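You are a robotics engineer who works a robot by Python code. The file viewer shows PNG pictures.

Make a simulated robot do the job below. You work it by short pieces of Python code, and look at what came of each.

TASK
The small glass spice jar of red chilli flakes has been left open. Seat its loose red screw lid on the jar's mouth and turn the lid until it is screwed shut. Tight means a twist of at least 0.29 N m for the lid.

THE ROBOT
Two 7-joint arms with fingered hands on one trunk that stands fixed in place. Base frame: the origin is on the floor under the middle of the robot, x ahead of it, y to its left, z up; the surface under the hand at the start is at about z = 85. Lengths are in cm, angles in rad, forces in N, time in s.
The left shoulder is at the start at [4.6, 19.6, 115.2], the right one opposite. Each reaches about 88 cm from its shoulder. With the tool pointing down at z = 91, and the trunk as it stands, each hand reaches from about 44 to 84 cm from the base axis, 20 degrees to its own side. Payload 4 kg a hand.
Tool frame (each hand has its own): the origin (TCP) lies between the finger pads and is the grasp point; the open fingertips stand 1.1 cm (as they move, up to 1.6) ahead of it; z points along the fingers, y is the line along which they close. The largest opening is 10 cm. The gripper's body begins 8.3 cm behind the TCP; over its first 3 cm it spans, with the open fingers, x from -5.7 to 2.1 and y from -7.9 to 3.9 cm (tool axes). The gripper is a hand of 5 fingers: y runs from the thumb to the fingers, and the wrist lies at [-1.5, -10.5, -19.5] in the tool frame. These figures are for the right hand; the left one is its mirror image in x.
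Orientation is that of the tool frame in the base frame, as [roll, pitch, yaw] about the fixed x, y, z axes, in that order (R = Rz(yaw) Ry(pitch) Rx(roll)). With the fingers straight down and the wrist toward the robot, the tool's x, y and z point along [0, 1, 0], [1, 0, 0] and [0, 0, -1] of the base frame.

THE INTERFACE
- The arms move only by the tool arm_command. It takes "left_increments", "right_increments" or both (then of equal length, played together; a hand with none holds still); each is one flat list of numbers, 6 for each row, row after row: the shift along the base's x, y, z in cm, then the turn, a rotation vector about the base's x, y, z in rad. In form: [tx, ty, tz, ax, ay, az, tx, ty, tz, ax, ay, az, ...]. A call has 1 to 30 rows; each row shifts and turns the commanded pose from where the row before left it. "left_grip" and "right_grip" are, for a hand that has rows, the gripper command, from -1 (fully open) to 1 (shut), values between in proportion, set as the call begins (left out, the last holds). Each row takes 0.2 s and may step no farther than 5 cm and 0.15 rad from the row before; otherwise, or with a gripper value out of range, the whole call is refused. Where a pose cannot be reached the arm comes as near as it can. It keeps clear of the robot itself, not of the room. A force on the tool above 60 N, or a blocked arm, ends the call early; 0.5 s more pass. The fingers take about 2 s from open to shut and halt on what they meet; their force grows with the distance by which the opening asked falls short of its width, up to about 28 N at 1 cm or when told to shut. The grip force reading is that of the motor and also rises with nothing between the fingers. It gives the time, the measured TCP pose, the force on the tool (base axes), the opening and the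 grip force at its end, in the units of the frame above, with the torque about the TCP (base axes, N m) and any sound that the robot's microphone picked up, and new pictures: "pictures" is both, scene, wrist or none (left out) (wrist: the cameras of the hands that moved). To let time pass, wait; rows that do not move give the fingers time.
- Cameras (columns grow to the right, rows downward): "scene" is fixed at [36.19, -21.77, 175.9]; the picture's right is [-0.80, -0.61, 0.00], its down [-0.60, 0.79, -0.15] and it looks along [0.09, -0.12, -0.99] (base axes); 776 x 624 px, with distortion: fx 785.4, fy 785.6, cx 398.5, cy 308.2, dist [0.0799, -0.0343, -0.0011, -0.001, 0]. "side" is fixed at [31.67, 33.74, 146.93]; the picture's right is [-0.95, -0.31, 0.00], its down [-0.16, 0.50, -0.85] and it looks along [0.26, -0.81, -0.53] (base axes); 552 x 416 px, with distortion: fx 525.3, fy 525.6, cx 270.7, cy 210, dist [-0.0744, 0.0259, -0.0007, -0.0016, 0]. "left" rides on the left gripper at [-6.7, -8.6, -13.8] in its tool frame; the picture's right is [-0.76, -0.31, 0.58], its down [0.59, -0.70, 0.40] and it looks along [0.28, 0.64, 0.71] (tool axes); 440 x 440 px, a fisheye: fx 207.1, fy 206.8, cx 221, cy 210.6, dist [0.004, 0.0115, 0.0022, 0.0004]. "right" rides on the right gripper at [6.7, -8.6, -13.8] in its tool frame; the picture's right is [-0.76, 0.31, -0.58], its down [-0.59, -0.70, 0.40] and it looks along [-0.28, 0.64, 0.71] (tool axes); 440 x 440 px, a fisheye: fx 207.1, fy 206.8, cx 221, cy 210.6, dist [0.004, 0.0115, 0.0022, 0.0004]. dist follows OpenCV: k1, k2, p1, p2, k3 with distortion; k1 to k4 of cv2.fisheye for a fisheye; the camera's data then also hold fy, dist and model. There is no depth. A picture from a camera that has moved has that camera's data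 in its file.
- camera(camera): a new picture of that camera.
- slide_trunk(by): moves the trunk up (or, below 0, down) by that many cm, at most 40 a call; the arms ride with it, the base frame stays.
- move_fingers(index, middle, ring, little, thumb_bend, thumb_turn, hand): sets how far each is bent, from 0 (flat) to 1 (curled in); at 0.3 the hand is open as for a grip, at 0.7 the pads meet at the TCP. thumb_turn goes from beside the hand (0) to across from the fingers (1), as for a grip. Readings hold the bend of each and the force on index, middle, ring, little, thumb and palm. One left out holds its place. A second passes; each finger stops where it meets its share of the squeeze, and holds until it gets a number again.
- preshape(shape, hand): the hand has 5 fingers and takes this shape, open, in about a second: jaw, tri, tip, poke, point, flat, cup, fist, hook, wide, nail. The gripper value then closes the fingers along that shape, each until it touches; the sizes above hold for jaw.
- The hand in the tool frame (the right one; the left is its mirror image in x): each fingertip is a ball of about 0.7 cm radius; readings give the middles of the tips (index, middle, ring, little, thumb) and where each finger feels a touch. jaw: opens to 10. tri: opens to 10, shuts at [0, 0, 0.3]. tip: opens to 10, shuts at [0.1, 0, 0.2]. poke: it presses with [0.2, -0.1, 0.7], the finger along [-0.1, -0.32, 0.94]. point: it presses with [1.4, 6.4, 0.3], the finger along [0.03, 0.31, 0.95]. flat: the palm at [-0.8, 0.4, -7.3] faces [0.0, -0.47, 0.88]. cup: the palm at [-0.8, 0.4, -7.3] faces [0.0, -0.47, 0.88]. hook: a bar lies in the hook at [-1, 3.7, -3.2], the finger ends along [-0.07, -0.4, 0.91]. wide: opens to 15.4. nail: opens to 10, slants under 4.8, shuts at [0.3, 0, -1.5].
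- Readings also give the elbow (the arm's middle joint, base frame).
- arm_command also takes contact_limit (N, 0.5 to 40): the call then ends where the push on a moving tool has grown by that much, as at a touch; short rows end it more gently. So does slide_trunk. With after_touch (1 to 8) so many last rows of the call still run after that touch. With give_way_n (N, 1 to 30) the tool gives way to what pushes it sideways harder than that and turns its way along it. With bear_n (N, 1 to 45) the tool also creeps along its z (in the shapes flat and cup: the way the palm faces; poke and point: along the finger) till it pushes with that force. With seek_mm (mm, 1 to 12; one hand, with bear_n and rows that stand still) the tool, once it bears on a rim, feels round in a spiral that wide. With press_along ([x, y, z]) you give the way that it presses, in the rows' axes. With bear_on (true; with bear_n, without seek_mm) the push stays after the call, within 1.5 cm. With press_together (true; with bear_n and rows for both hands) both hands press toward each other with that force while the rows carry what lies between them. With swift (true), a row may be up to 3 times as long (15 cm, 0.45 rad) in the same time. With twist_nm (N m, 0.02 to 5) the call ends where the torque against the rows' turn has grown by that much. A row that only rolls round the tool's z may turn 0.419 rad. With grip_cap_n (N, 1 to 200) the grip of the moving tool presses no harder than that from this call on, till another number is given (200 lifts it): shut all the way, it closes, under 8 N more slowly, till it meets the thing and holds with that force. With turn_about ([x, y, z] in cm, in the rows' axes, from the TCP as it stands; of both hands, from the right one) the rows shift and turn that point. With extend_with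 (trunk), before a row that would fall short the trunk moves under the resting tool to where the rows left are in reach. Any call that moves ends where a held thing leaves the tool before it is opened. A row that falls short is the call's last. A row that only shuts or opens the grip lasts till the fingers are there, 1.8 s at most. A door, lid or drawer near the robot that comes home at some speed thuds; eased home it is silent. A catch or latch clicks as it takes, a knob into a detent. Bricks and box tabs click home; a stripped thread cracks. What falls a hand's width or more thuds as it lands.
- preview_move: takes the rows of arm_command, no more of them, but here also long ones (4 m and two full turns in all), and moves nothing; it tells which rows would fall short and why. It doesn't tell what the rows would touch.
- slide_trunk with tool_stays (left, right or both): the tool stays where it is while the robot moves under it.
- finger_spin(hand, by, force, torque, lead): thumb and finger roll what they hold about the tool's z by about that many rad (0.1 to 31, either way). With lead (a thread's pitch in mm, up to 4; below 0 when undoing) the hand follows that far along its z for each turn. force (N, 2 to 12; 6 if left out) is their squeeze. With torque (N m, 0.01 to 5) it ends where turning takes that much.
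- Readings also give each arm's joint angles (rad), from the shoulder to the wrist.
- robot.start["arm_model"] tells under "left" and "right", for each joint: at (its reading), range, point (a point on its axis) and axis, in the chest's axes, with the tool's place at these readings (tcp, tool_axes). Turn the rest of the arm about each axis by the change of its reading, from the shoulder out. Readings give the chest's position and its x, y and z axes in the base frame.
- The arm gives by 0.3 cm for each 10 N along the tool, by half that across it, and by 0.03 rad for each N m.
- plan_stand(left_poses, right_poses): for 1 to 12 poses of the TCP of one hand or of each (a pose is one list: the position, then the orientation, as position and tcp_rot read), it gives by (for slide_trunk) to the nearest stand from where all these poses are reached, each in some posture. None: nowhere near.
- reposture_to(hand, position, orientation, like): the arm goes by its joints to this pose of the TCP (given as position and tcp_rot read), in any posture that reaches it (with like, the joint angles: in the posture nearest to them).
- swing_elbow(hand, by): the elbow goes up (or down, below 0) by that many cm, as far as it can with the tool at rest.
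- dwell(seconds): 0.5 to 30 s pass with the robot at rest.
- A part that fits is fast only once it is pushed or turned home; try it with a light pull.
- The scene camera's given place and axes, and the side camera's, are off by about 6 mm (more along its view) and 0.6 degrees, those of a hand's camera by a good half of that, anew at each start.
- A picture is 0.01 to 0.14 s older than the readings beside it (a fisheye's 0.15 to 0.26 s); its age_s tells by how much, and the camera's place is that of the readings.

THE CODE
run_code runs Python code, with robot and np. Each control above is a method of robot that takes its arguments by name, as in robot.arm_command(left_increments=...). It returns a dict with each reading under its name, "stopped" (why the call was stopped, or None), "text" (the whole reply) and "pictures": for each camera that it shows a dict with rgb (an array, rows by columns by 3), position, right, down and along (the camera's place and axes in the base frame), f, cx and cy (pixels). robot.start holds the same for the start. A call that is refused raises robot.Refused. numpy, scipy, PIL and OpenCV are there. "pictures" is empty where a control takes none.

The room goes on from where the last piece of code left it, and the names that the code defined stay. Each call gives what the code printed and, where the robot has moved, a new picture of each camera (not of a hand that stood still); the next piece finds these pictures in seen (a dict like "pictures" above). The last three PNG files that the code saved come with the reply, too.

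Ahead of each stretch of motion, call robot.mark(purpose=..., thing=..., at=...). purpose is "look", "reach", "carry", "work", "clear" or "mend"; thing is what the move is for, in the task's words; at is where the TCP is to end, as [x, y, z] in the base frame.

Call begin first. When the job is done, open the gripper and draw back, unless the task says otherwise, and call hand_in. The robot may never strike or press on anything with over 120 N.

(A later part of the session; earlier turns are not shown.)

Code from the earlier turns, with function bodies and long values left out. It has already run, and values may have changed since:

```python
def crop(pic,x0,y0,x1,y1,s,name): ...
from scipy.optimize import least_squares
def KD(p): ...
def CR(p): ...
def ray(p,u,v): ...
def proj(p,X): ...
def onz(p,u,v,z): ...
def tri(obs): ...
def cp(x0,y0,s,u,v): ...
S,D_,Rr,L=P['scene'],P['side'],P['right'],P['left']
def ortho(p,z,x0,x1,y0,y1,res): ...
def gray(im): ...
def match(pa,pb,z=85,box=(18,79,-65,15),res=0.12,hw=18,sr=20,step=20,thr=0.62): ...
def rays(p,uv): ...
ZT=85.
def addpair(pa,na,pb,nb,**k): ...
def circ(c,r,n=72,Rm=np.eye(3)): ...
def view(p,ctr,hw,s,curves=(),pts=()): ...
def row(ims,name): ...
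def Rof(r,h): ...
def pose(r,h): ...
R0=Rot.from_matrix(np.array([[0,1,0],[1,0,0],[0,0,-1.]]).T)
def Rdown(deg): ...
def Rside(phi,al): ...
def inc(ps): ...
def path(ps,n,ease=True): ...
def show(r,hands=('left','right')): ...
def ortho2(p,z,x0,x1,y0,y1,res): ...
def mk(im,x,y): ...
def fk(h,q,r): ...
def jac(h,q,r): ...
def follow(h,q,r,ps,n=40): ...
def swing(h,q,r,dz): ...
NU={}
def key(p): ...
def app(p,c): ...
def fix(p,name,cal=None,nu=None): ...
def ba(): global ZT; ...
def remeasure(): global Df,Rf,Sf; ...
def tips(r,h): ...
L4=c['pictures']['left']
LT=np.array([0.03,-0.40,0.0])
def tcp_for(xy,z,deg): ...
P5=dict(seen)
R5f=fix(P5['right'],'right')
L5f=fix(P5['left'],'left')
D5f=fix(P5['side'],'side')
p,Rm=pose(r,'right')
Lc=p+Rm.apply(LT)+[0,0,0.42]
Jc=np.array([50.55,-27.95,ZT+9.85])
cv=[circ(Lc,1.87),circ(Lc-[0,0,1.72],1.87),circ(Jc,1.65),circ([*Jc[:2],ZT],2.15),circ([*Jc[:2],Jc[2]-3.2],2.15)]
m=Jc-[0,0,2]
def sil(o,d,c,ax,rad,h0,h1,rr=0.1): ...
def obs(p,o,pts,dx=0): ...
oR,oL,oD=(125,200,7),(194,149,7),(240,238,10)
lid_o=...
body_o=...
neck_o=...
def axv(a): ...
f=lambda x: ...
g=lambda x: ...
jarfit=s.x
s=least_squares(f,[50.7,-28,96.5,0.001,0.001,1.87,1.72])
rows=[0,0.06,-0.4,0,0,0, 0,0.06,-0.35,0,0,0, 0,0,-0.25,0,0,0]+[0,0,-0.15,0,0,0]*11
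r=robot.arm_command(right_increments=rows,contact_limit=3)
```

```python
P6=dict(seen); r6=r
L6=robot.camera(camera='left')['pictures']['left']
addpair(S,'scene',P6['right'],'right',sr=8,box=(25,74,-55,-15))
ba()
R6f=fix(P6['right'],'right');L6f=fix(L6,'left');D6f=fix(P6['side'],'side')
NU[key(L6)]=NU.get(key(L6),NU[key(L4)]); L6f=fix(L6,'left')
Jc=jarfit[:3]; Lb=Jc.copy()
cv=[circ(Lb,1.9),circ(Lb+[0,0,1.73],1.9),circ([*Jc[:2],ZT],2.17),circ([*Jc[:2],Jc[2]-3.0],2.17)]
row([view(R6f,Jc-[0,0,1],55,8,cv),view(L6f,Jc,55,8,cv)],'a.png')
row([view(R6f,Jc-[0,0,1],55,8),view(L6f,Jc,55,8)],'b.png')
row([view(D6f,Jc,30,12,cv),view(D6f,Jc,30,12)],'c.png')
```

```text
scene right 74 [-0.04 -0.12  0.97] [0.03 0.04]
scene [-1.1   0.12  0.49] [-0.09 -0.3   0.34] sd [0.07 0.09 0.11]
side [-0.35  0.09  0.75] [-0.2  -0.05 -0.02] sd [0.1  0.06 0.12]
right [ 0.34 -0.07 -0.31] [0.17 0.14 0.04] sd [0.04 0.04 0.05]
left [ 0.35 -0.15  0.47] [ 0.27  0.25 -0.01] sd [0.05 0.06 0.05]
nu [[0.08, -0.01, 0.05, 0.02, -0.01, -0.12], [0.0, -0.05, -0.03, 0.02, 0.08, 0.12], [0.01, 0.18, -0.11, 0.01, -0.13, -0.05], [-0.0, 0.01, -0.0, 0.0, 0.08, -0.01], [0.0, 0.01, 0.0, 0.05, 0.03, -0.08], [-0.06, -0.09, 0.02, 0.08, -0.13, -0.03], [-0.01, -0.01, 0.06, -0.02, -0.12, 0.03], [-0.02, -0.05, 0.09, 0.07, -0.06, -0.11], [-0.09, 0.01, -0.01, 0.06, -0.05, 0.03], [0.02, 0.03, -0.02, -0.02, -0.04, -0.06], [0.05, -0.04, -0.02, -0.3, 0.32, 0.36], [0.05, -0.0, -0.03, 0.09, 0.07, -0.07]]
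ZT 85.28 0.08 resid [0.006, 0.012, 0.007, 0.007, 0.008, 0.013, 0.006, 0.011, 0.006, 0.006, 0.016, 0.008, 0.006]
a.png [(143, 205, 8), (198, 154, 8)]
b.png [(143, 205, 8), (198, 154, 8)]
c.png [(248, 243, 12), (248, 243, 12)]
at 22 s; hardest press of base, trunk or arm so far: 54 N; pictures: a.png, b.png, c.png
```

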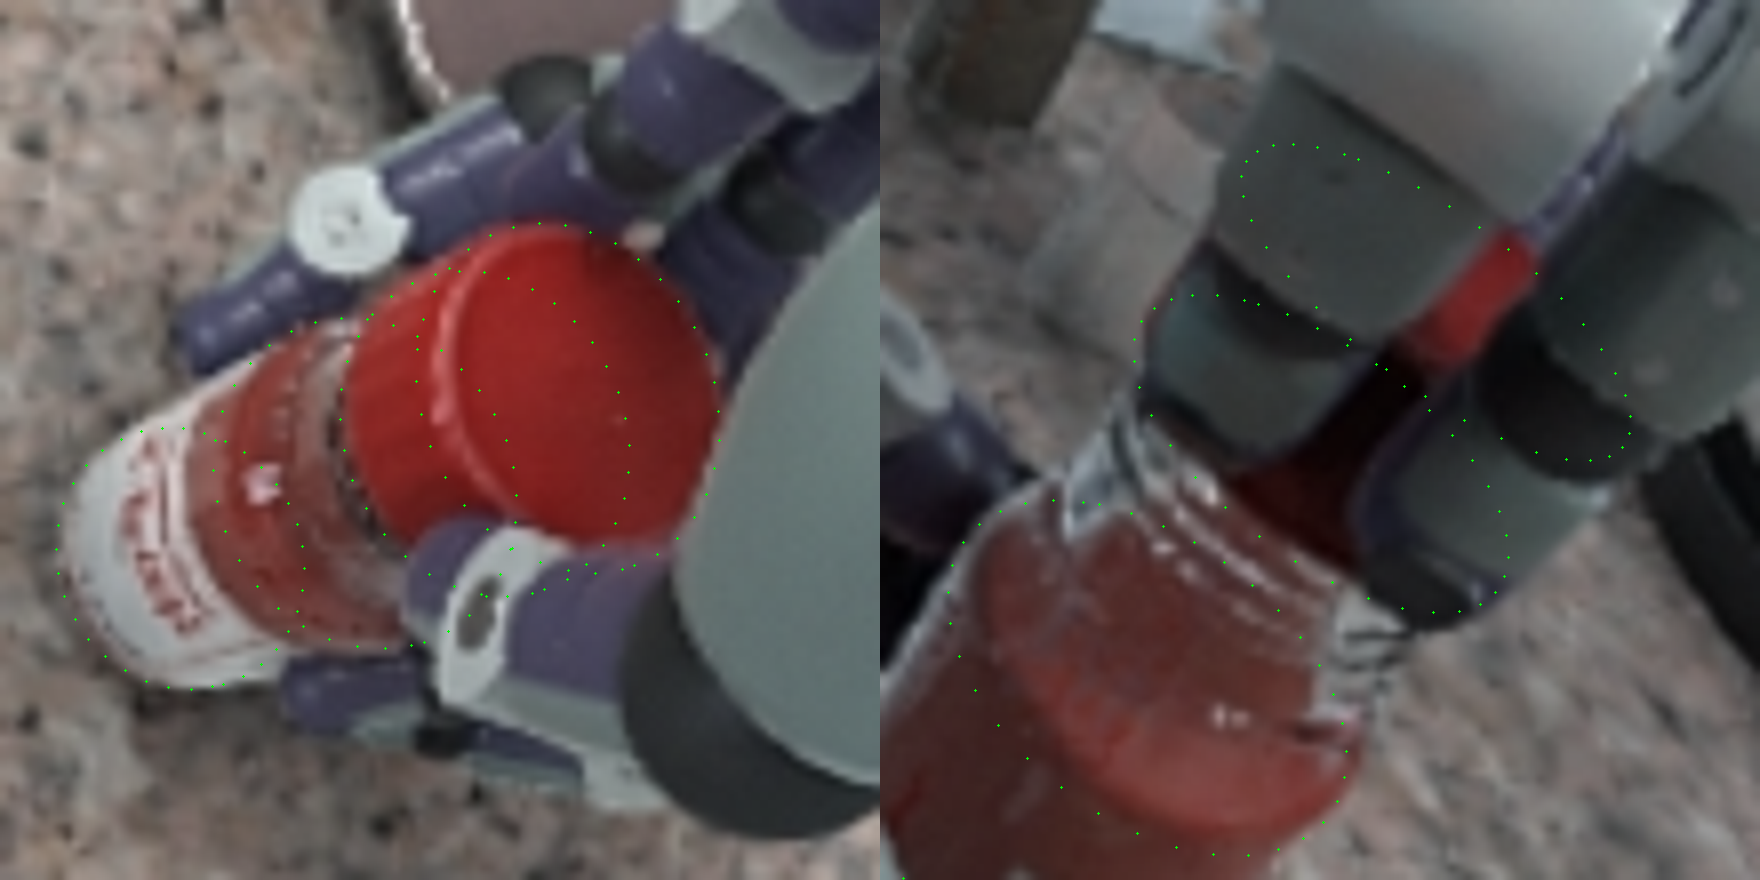

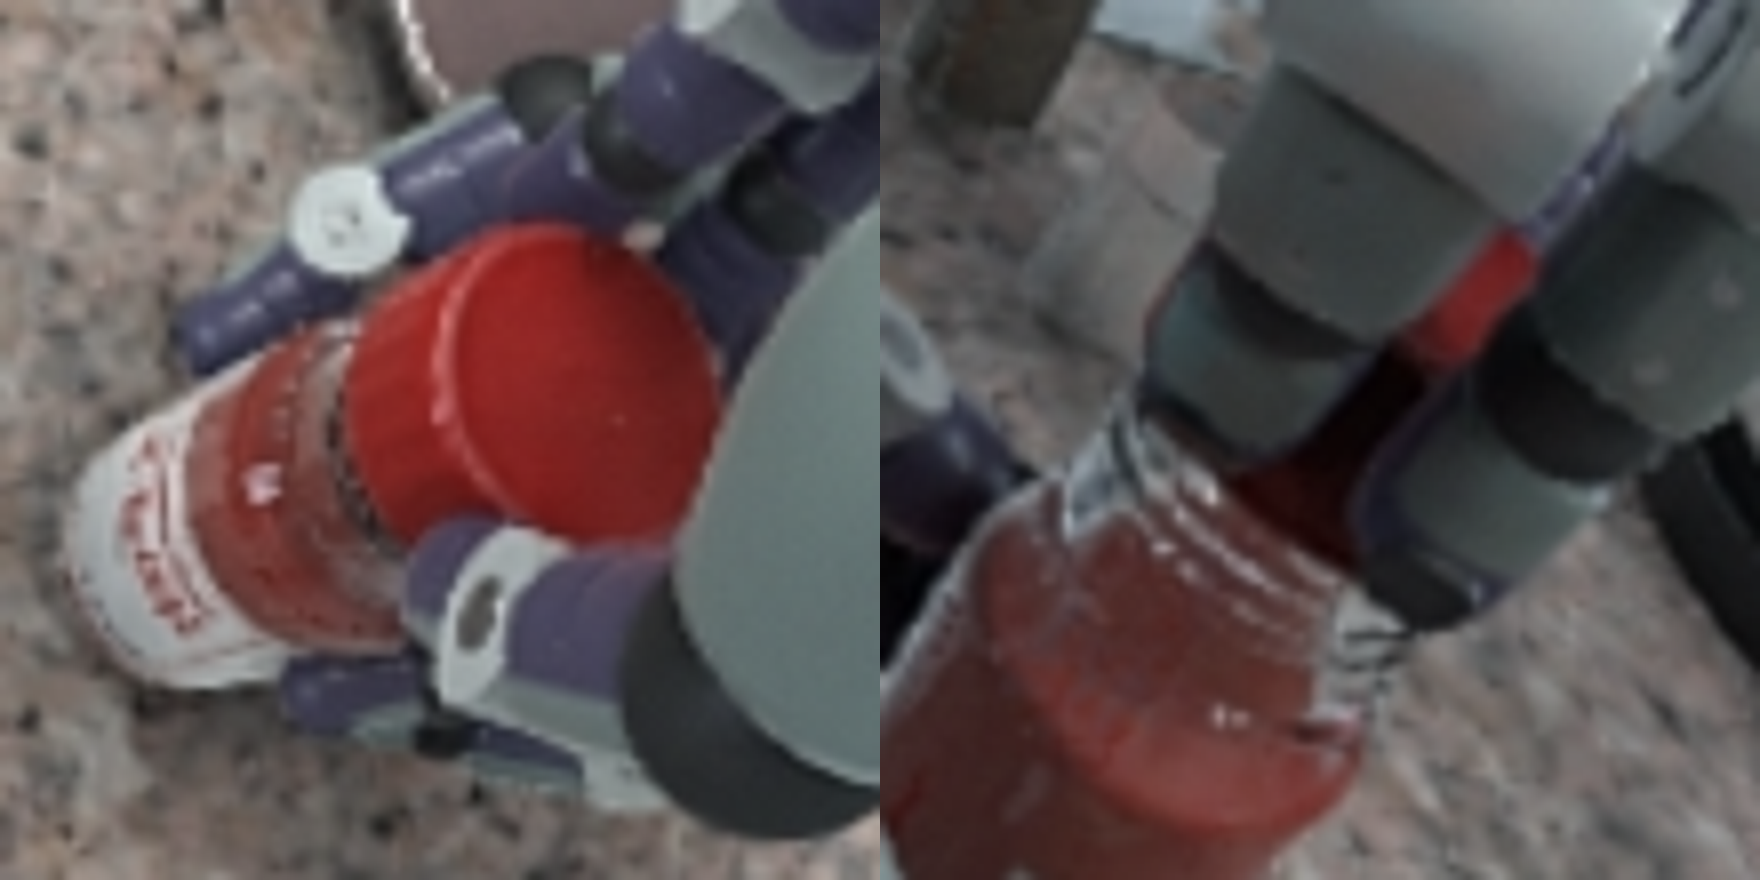

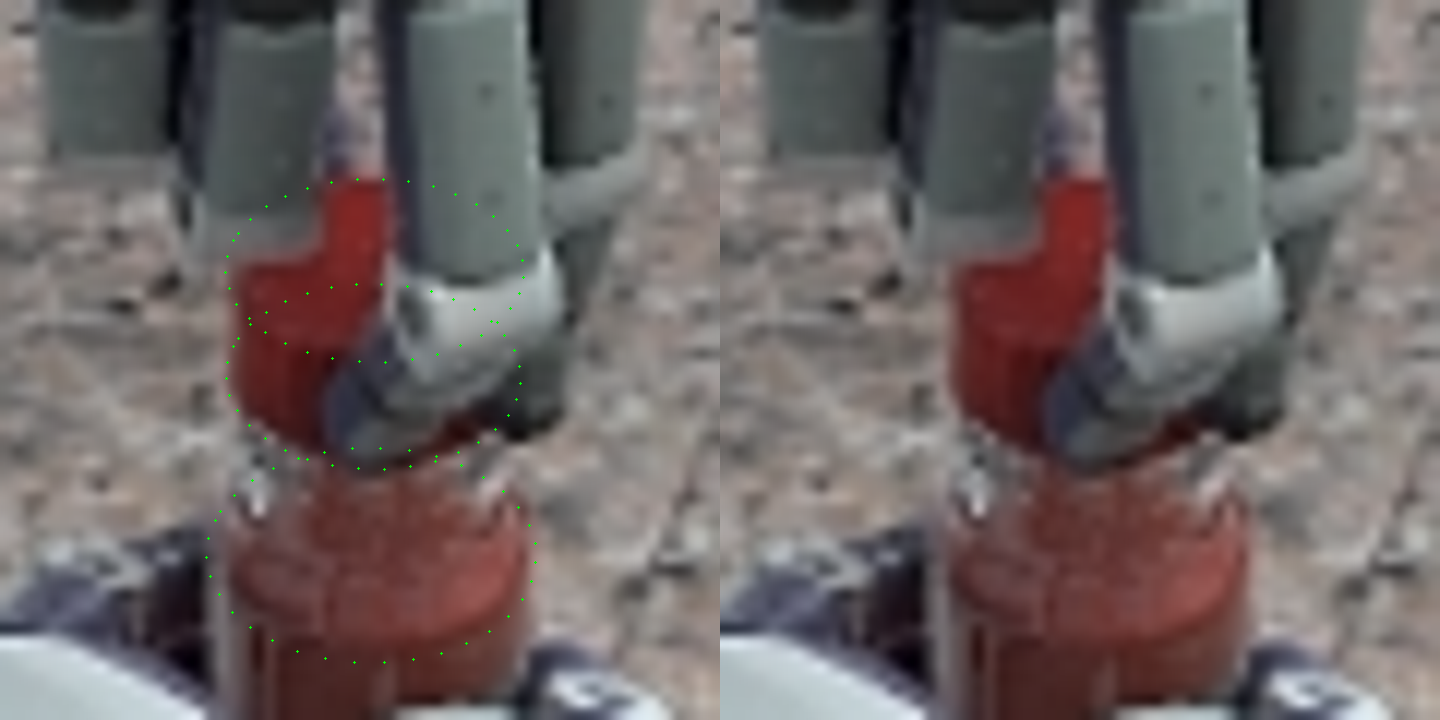

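```python
robot.mark(purpose='carry',thing='red screw lid',at=[50.4,-27.57,95.8])
r=robot.arm_command(right_increments=[0]*6*4,bear_n=8,seek_mm=3)
show(r)
```

```text
t 39.3 stopped: None
left | position=[50.78, -27.8, 89.78] | tcp_rot=[-3.123, 1.153, 1.585] | contact_force=[3.5, 1.6, 1.0] | mean force=[0.78, -0.37, 0.93] | moment=[0.0, 0.2, -0.03] | grip_width=3.15 | grasp_force=27.7 | shape=tri | bend=[0.58, 0.57, 1.0, 1.0, 0.55, 1.0] | finger forces=[17.1, 10.5, 0.0, 0.0, 24.3, 0.0] | fingertips=[[-0.88, 2.18, 0.4], [1.03, 2.44, 0.32], [2.3, -1.93, -5.59], [3.18, -1.73, -6.33], [-0.08, -2.56, 0.32]] | touch=[[-0.92, 2.01, -0.28], [0.96, 2.06, 0.43], None, None, [0.1, -2.25, 0.24]] | joint angles=[1.185, 0.157, -1.583, 1.632, 0.017, -0.653, 2.52] | elbow=[35.09, 22.19, 99.54]
right | position=[50.52, -27.31, 95.25] | tcp_rot=[-3.139, -0.003, -2.356] | contact_force=[-3.2, -0.8, 4.3] | mean force=[-0.78, 0.17, 4.76] | moment=[0.03, 0.08, 0.03] | grip_width=2.31 | grasp_force=28.3 | shape=tri | bend=[0.62, 0.62, 1.0, 1.0, 0.55, 1.0] | finger forces=[16.2, 13.9, 0.1, 0.1, 27.4, 0.0] | fingertips=[[0.95, 1.8, 0.33], [-1.05, 1.64, 0.35], [-2.32, -1.87, -5.57], [-3.18, -1.7, -6.15], [-0.07, -2.71, 0.14]] | touch=[[0.69, 1.38, 0.25], [-0.82, 1.33, 0.29], None, None, [-0.1, -2.24, 0.28]] | joint angles=[-1.138, 2.34, 0.962, 1.306, 2.489, -1.587, -2.044] | elbow=[29.3, -42.67, 122.27]
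right joints allow a turn about the tool's z of [1.745, -1.222]
the right tool went since the first touch [0.14, 0.15, -0.01]
chest position [2.56, 0.01, 115.37]
hardest press of base, trunk or arm so far 54 N
stops so far 1
at 39 s; hardest press of base, trunk or arm so far: 54 N; pictures: scene, right, side
```

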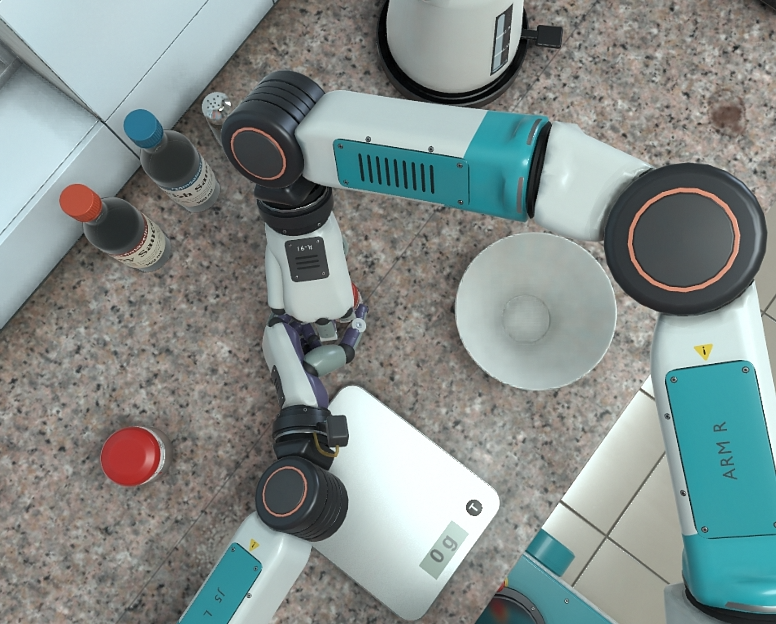

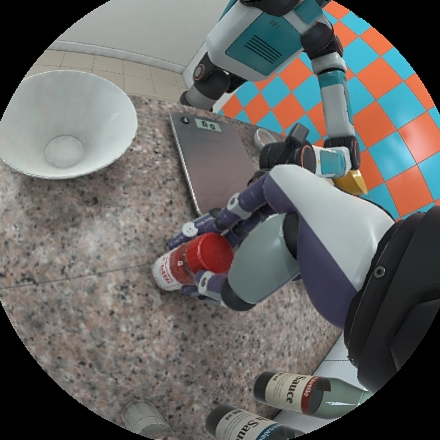

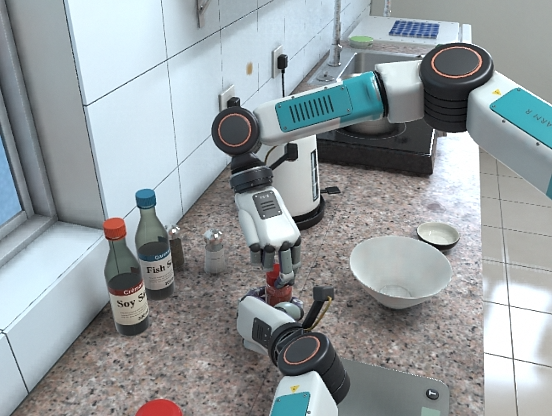

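```python
print(r['text'][-600:])
P7=dict(seen); r7=r
L7=robot.camera(camera='left')['pictures']['left']
addpair(S,'scene',P7['right'],'right',sr=8,box=(25,74,-55,-15))
addpair(S,'scene',L7,'left',sr=8,box=(34,76,-60,-10))
ba()
R7f=fix(P7['right'],'right');D7f=fix(P7['side'],'side');L7f=fix(L7,'left')
Jc=jarfit[:3]; Lb=Jc+[0.1,0.15,-1.3]
cv=[circ(Lb,1.9),circ(Lb+[0,0,1.73],1.9),circ([*Jc[:2],ZT],2.17),circ([*Jc[:2],Jc[2]-3.0],2.17)]
row([view(R7f,Jc-[0,0,2],55,8,cv),view(L7f,Jc-[0,0,1],55,8,cv)],'a.png')
row([view(R7f,Jc-[0,0,2],55,8),view(L7f,Jc-[0,0,1],55,8)],'b.png')
row([view(D7f,Jc,30,12,cv),view(D7f,Jc,30,12)],'c.png')
```

```text
, [-3.18, -1.7, -6.15], [-0.07, -2.71, 0.14]]
right_touch: [[0.69, 1.38, 0.25], [-0.82, 1.33, 0.29], -, -, [-0.1, -2.24, 0.28]]
right_joint angles: [-1.138, 2.34, 0.962, 1.306, 2.489, -1.587, -2.044]
right_elbow: [29.3, -42.67, 122.27]
right joints allow a turn about the tool's z of: [1.745, -1.222]
the right tool went since the first touch: [0.14, 0.15, -0.01]
trunk travel left (down, up): [-35.1, 39.6]
chest position: [2.56, 0.01, 115.37]
chest axes: [[0.9963, -0.0001, -0.0861], [0.0001, 1.0, 0.0001], [0.0861, -0.0001, 0.9963]]
hardest press of base, trunk or arm so far: 54 N
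stops so far: 1
scene right 71 [ 0.01 -0.16  0.96] [0.06 0.04]
scene left 48 [ 0.13 -0.14  0.94] [0.04 0.05]
scene [-1.07  0.16  0.48] [-0.05 -0.32  0.32] sd [0.07 0.09 0.11]
side [-0.33  0.07  0.76] [-0.19 -0.07 -0.03] sd [0.1  0.06 0.12]
right [ 0.36 -0.07 -0.29] [ 0.18  0.14 -0.  ] sd [0.04 0.03 0.04]
left [ 0.37 -0.14  0.46] [ 0.29  0.2  -0.03] sd [0.05 0.05 0.04]
nu [[0.08, -0.02, 0.04, 0.02, 0.0, -0.1], [0.0, -0.06, -0.04, 0.01, 0.09, 0.11], [0.02, 0.17, -0.13, 0.01, -0.13, -0.02], [0.0, -0.0, 0.01, 0.01, 0.1, -0.0], [0.0, -0.0, 0.02, 0.05, 0.05, -0.07], [-0.05, -0.1, 0.0, 0.09, -0.12, -0.01], [-0.01, -0.03, 0.09, -0.01, -0.09, 0.04], [-0.01, -0.06, 0.08, 0.08, -0.05, -0.08], [-0.08, 0.01, -0.02, 0.06, -0.05, 0.05], [0.02, 0.01, 0.01, -0.02, -0.01, -0.05], [0.03, -0.04, -0.06, -0.32, 0.3, 0.39], [0.03, 0.01, -0.07, 0.07, 0.05, -0.05], [-0.01, 0.02, 0.15, 0.0, 0.02, -0.18], [-0.0, 0.08, -0.08, 0.01, -0.12, -0.03]]
ZT 85.29 0.08 resid [0.006, 0.012, 0.006, 0.007, 0.008, 0.013, 0.006, 0.012, 0.006, 0.006, 0.016, 0.008, 0.006, 0.006, 0.007]
a.png [(141, 205, 8), (191, 165, 8)]
b.png [(141, 205, 8), (191, 165, 8)]
c.png [(248, 243, 12), (248, 243, 12)]
at 39 s; hardest press of base, trunk or arm so far: 54 N; pictures: a.png, b.png, c.png
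```

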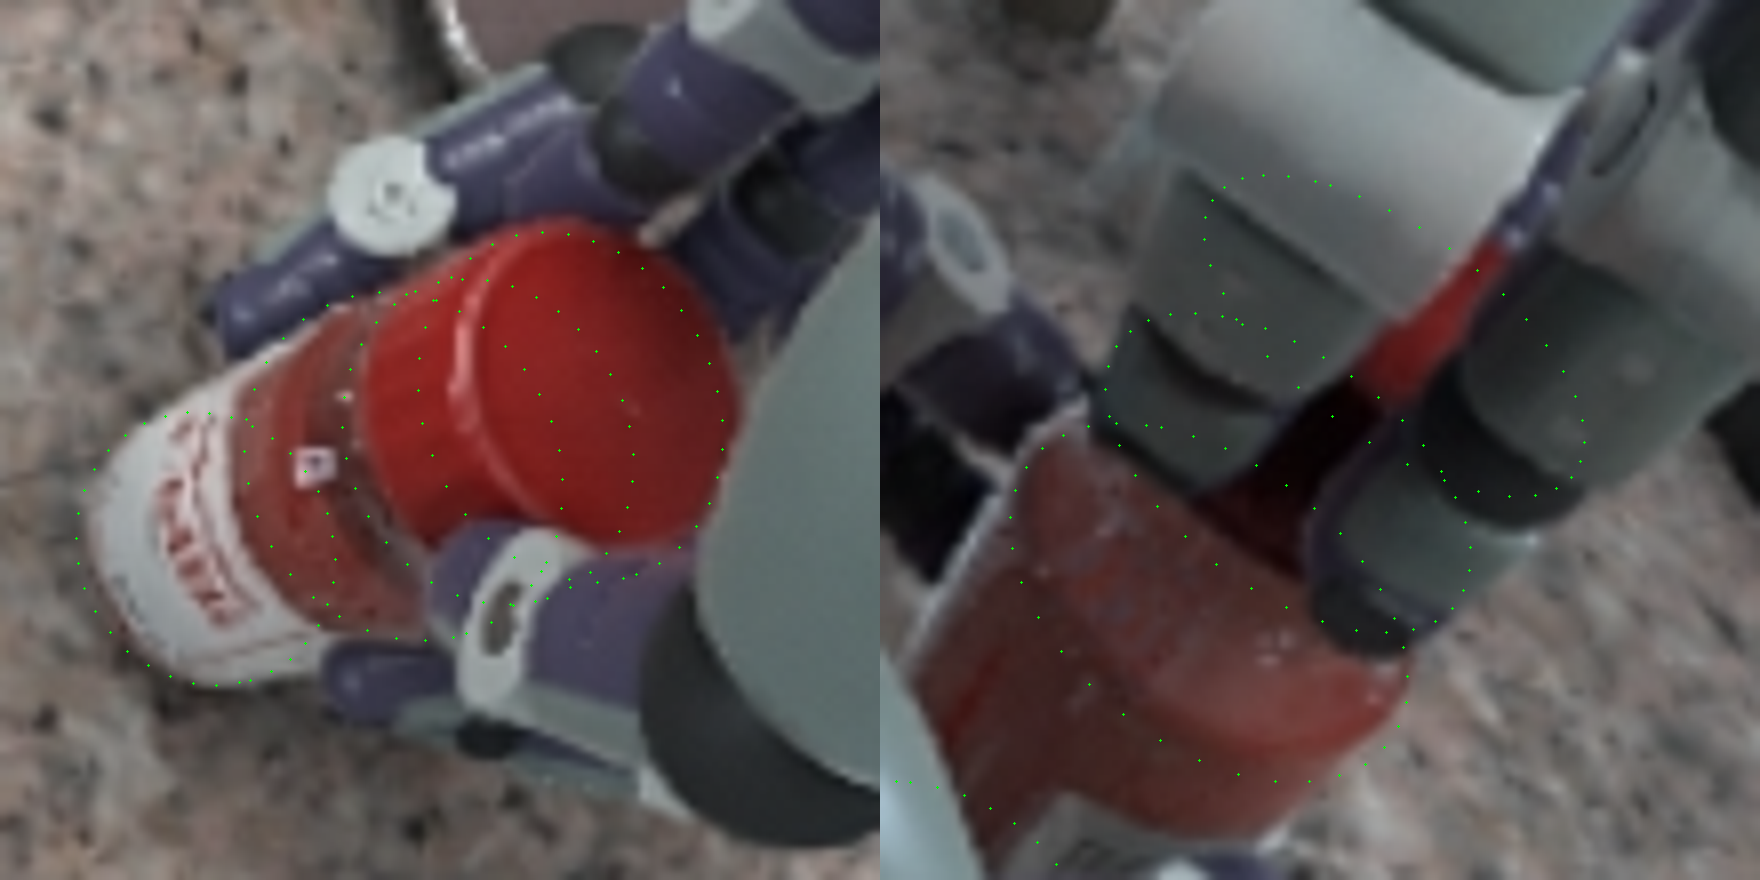

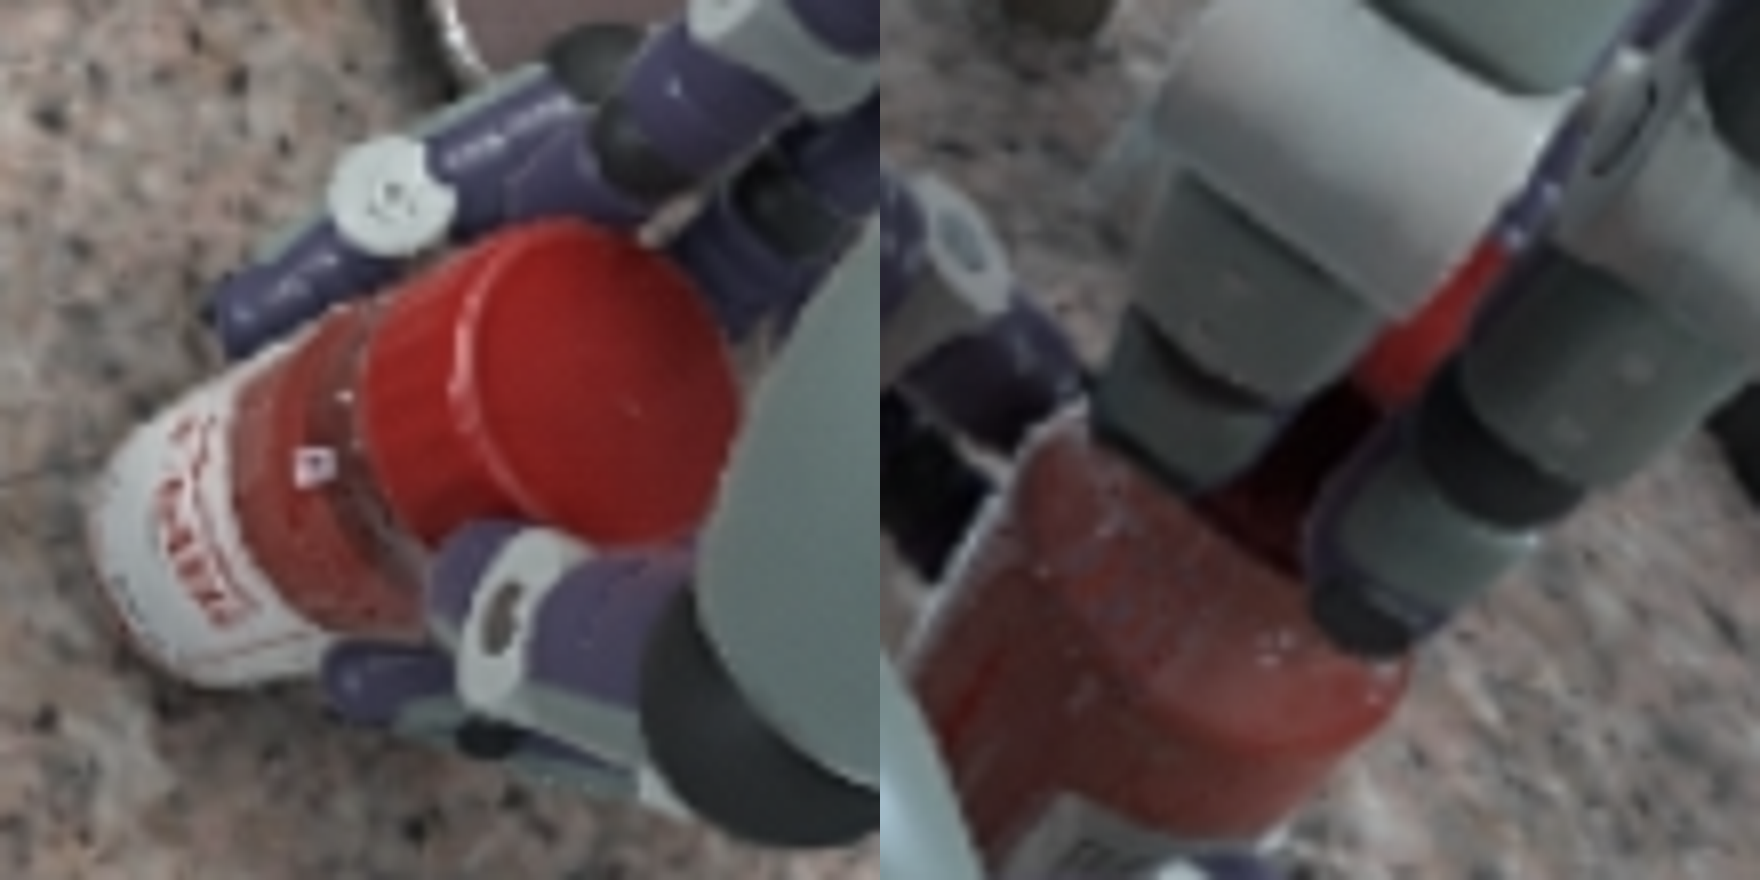

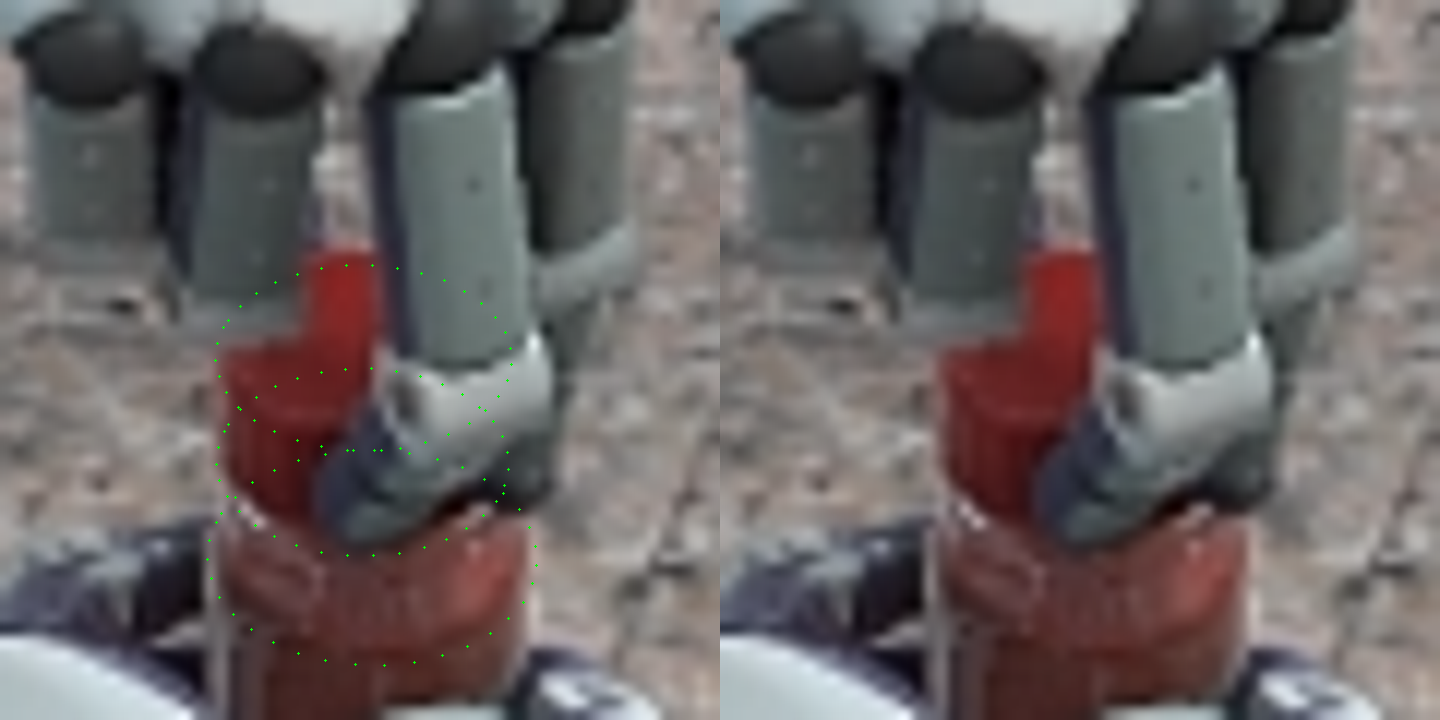

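```python
LT=np.array([0.03,-0.35,0.0])
def yaw(r): 
    return np.degrees((Rof(r,'right')*R0.inv()).as_euler('zyx')[0])
def about(r): return [float(v) for v in Rof(r,'right').apply(LT)*[1,1,0]]
def lidc(r): p,Rm=pose(r,'right'); return (p+Rm.apply(LT)).round(2)
robot.mark(purpose='work',thing='red screw lid',at=[50.95,-27.65,95.1])
steps=[0.05,0.1]+[0.14]*14
rows=[]
for i,s_ in enumerate(steps): rows+=[-0.06*(i<2),-0.06*(i<2),0,0,0,-s_]
print(lidc(r))
r=robot.arm_command(right_increments=rows,turn_about=about(r),bear_n=5,twist_nm=0.2)
show(r); print('yaw',yaw(r),lidc(r))
```

```text
[ 50.75 -27.58  95.25]
t 43.0 stopped: None
left | position=[50.69, -27.83, 89.98] | tcp_rot=[-3.127, 1.151, 1.58] | contact_force=[1.3, -0.4, -0.2] | moment=[0.06, 0.13, -0.05] | grip_width=3.14 | grasp_force=27.1 | shape=tri | bend=[0.58, 0.57, 1.0, 1.0, 0.55, 1.0] | finger forces=[16.6, 11.1, 0.0, 0.0, 24.7, 0.1] | fingertips=[[-0.73, 2.3, 0.5], [0.73, 2.41, 0.32], [2.3, -1.93, -5.59], [3.18, -1.73, -6.33], [0.13, -2.53, 0.27]] | touch=[[-0.65, 2.01, -0.23], [0.84, 2.02, 0.37], None, None, [0.06, -2.19, 0.21]] | joint angles=[1.185, 0.155, -1.583, 1.634, 0.017, -0.654, 2.517] | elbow=[35.09, 22.19, 99.54]
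right | position=[51.13, -27.76, 95.17] | tcp_rot=[-3.138, -0.007, 1.816] | contact_force=[-0.9, 0.7, 4.2] | moment=[0.01, 0.02, 0.05] | grip_width=2.29 | grasp_force=28.3 | shape=tri | bend=[0.61, 0.63, 1.0, 1.0, 0.55, 1.0] | finger forces=[14.0, 12.3, 0.0, 0.0, 26.6, 0.0] | fingertips=[[0.62, 1.8, 0.4], [-0.85, 1.59, 0.25], [-2.32, -1.87, -5.57], [-3.18, -1.7, -6.15], [-0.1, -2.81, 0.26]] | touch=[[0.56, 1.42, 0.44], [-0.61, 1.32, 0.35], None, None, [0.06, -2.42, 0.19]] | joint angles=[-0.447, 2.363, 0.129, 2.08, 1.267, -0.305, 1.037] | elbow=[19.58, -43.3, 134.77]
right joints allow a turn about the tool's z of [2.443, 0.0]
chest position [2.57, -0.03, 115.37]
hardest press of base, trunk or arm so far 54 N
stops so far 1
yaw 14.048977010347482 [ 50.78 -27.82  95.17]
at 43 s; hardest press of base, trunk or arm so far: 54 N; pictures: scene, right, side
```

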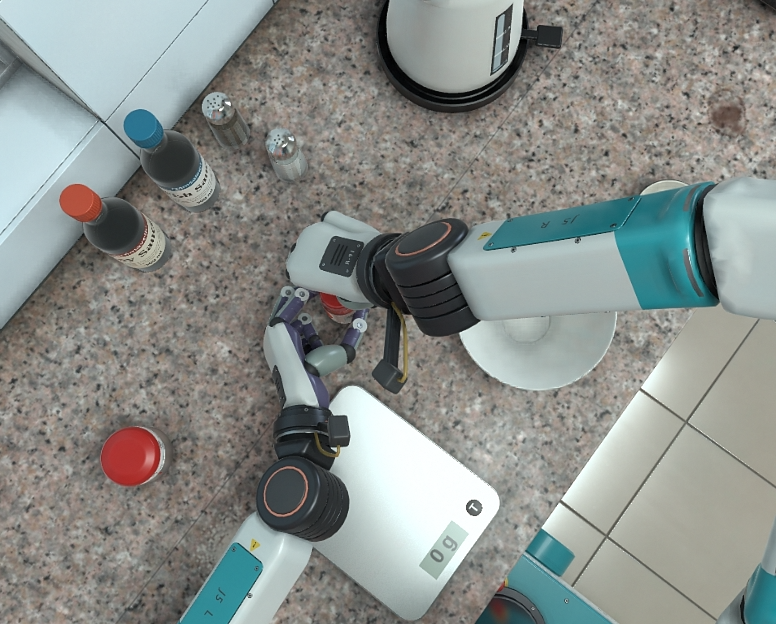

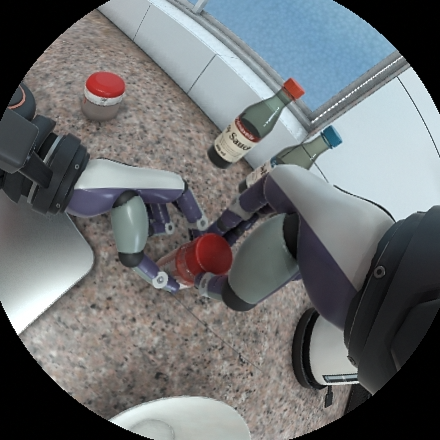

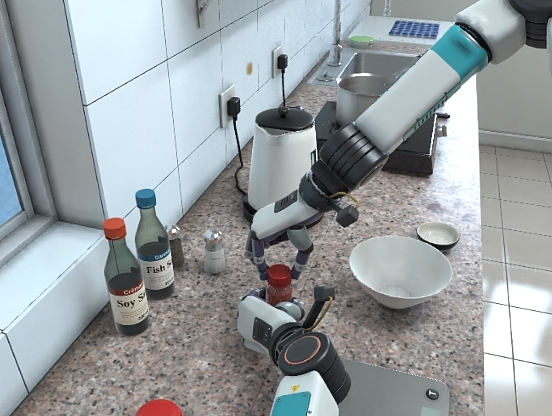

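```python
P8=dict(seen); r8=r
L8=robot.camera(camera='left')['pictures']['left']
addpair(S,'scene',P8['right'],'right',sr=8,box=(34,76,-55,-10))
addpair(S,'scene',L8,'left',sr=8,box=(34,76,-60,-10))
ba()
R8f=fix(P8['right'],'right');D8f=fix(P8['side'],'side');L8f=fix(L8,'left')
Lb=Jc+[0.05,0.0,-1.25]
cv=[circ(Lb,1.9),circ(Lb+[0,0,1.73],1.9),circ([*Jc[:2],ZT],2.17),circ([*Jc[:2],Jc[2]-3.0],2.17)]
row([view(R8f,Jc-[0,0,2],55,8,cv),view(L8f,Jc-[0,0,1],55,8,cv)],'a.png')
row([view(D8f,Jc,30,12,cv),view(D8f,Jc,30,12)],'c.png')
print(robot.preview_move(right_increments=[0,0,0,0,0,-0.125]*16)['text'])
```

```text
scene right 58 [-0.14  0.06  0.94] [0.5  0.34]
scene left 50 [-0.05 -0.16  0.93] [0.02 0.05]
scene [-1.12  0.12  0.42] [-0.07 -0.29  0.35] sd [0.07 0.09 0.1 ]
side [-0.37  0.05  0.72] [-0.19 -0.04 -0.01] sd [0.09 0.06 0.11]
right [ 0.38 -0.08 -0.32] [ 0.23  0.06 -0.18] sd [0.04 0.03 0.04]
left [ 0.34 -0.18  0.43] [ 0.28  0.23 -0.  ] sd [0.04 0.05 0.04]
nu [[0.08, -0.02, 0.04, -0.06, 0.08, 0.1], [-0.0, -0.06, -0.02, 0.02, 0.09, 0.11], [0.02, 0.17, -0.12, -0.06, -0.06, 0.17], [0.02, -0.0, 0.02, -0.0, 0.1, -0.01], [0.02, -0.0, 0.03, 0.05, 0.05, -0.08], [-0.05, -0.1, 0.01, 0.02, -0.05, 0.18], [0.02, -0.02, 0.1, -0.02, -0.09, 0.03], [-0.02, -0.05, 0.09, 0.02, 0.02, 0.1], [-0.09, 0.01, -0.01, -0.0, 0.02, 0.23], [0.05, 0.02, 0.01, -0.03, -0.01, -0.06], [0.03, -0.04, -0.06, -0.39, 0.37, 0.57], [0.03, 0.01, -0.07, 0.01, 0.12, 0.14], [-0.01, 0.02, 0.15, -0.06, 0.1, 0.01], [0.03, 0.09, -0.07, -0.0, -0.12, -0.04], [0.02, 0.01, -0.04, 0.56, -0.59, -1.52], [-0.12, -0.04, -0.06, 0.02, 0.01, 0.05]]
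ZT 85.31 0.07 resid [0.005, 0.011, 0.007, 0.007, 0.009, 0.013, 0.006, 0.012, 0.007, 0.007, 0.016, 0.009, 0.006, 0.006, 0.008, 0.023, 0.009]
a.png [(144, 205, 8), (190, 164, 8)]
c.png [(248, 244, 12), (248, 244, 12)]
every row is in reach
right fingertips at the last pose, as now bent (base frame): [[51.4, -29.6, 94.5], [50.0, -29.2, 94.6], [49.2, -25.5, 100.4], [48.2, -25.5, 101.1], [51.5, -25.0, 94.6]]
at 43 s; hardest press of base, trunk or arm so far: 54 N; pictures: scene, side, a.png, c.png
```

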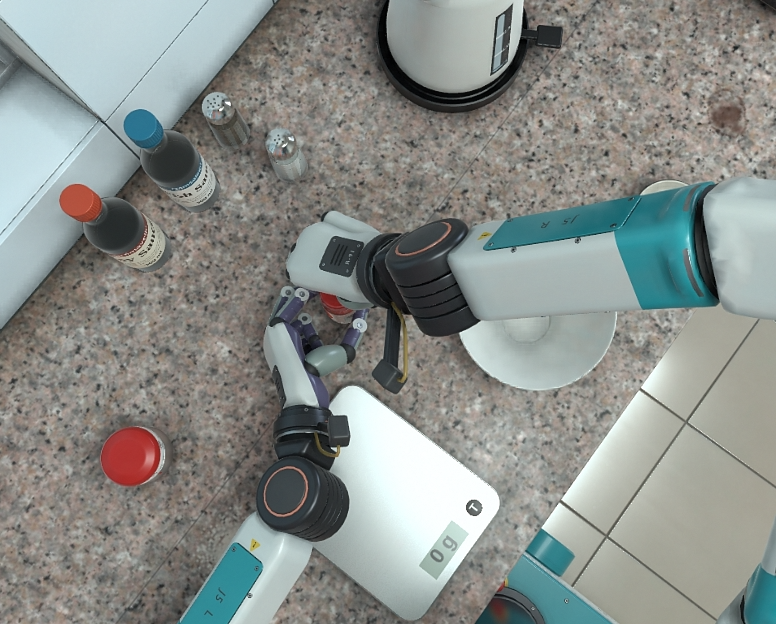

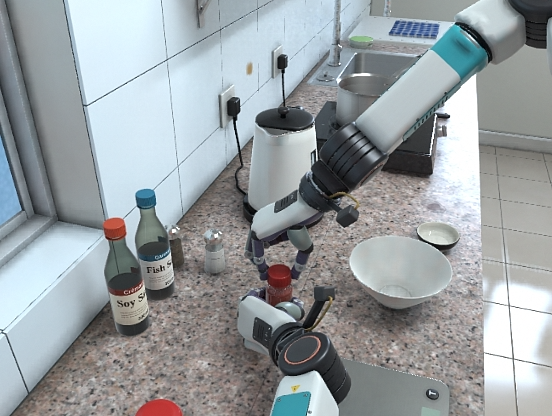

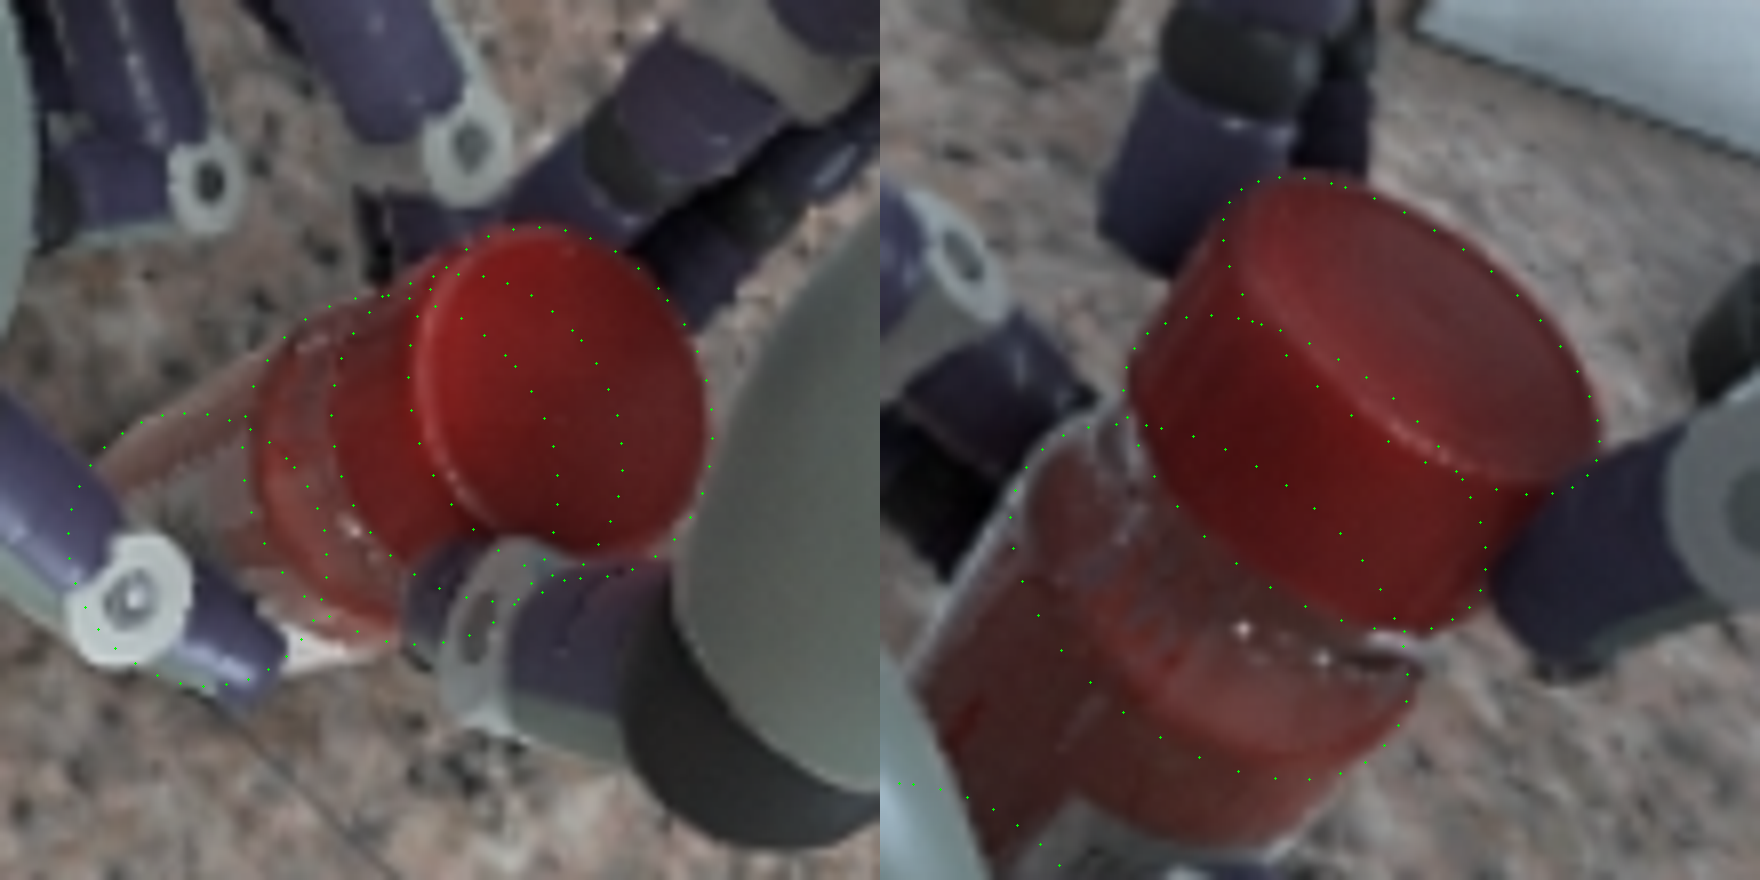

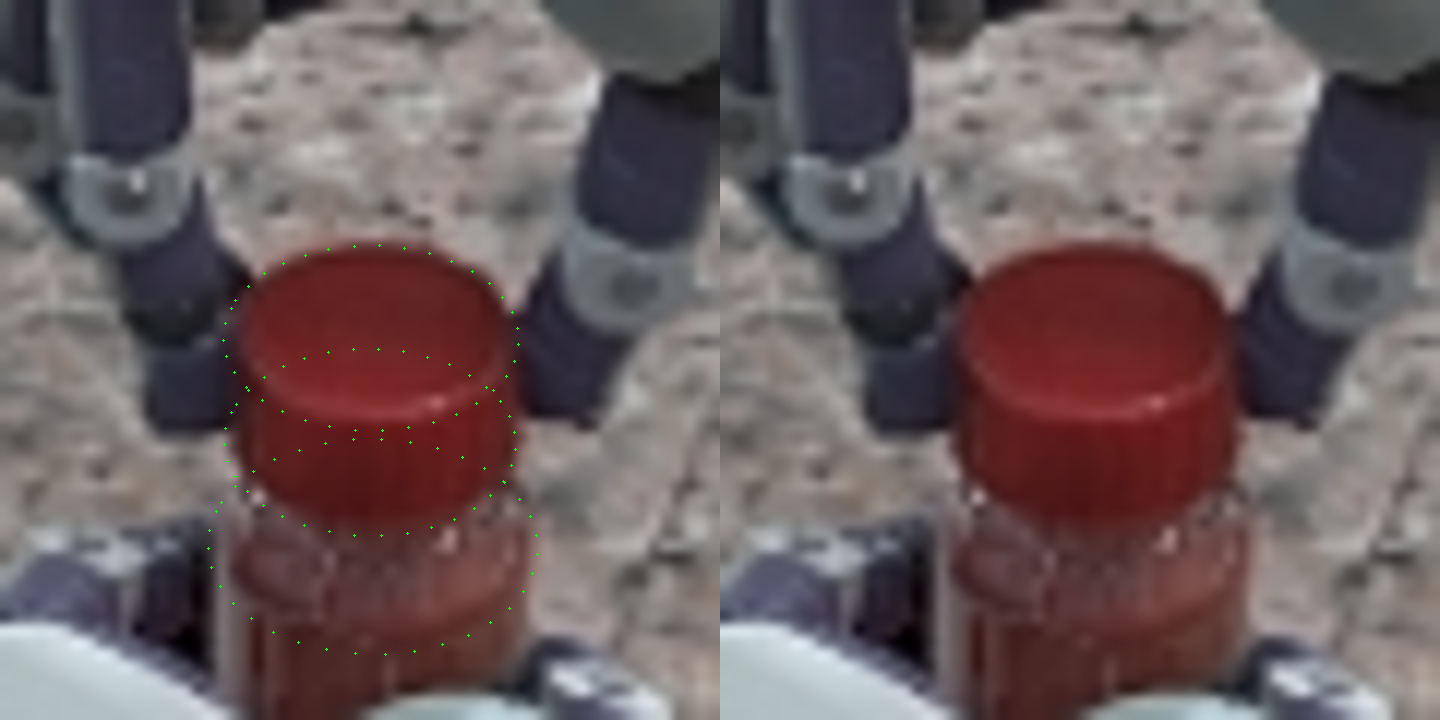

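```python
robot.mark(purpose='work',thing='red screw lid',at=[50.7,-28.15,95.05])
steps=[0.06,0.11]+[0.13]*13+[0.1,0.06]
rows=[v for s_ in steps for v in (0,0,0,0,0,-s_)]
r=robot.arm_command(right_increments=rows,turn_about=about(r),bear_n=4,twist_nm=0.15)
show(r); print('yaw',yaw(r),lidc(r))
```

```text
t 46.6 stopped: None
left | position=[50.82, -27.69, 89.76] | tcp_rot=[-3.115, 1.155, 1.593] | contact_force=[3.8, -0.6, -0.2] | moment=[0.07, 0.28, -0.04] | grip_width=3.14 | grasp_force=28.3 | shape=tri | bend=[0.58, 0.57, 1.0, 1.0, 0.55, 1.0] | finger forces=[17.9, 11.5, 0.0, 0.0, 25.1, 0.0] | fingertips=[[-0.99, 2.24, 0.41], [0.93, 2.35, 0.3], [2.3, -1.93, -5.59], [3.18, -1.73, -6.33], [0.0, -2.62, 0.25]] | touch=[[-0.99, 1.96, -0.31], [0.84, 2.02, 0.36], None, None, [0.09, -2.19, 0.18]] | joint angles=[1.182, 0.155, -1.58, 1.63, 0.023, -0.653, 2.513] | elbow=[35.05, 21.77, 99.83]
right | position=[50.43, -28.2, 94.97] | tcp_rot=[-3.139, 0.002, -0.2] | contact_force=[-3.1, -0.4, 3.9] | moment=[-0.01, 0.01, 0.04] | grip_width=2.34 | grasp_force=28.0 | shape=tri | bend=[0.63, 0.63, 1.0, 1.0, 0.58, 1.0] | finger forces=[13.4, 12.6, 0.1, 0.0, 27.9, 0.1] | fingertips=[[1.02, 1.58, 0.38], [-0.94, 1.61, 0.39], [-2.32, -1.87, -5.57], [-3.18, -1.7, -6.15], [-0.1, -2.81, 0.26]] | touch=[[0.78, 1.32, 0.3], [-0.81, 1.31, 0.32], None, None, [-0.14, -2.42, 0.21]] | joint angles=[-0.887, 2.58, 0.688, 1.766, 1.73, -1.583, 2.697] | elbow=[30.85, -36.15, 130.22]
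right joints allow a turn about the tool's z of [0.349, -2.094]
chest position [2.56, 0.02, 115.37]
hardest press of base, trunk or arm so far 54 N
stops so far 1
yaw -101.45942608986631 [ 50.53 -27.86  94.97]
at 47 s; hardest press of base, trunk or arm so far: 54 N; pictures: scene, right, side
```

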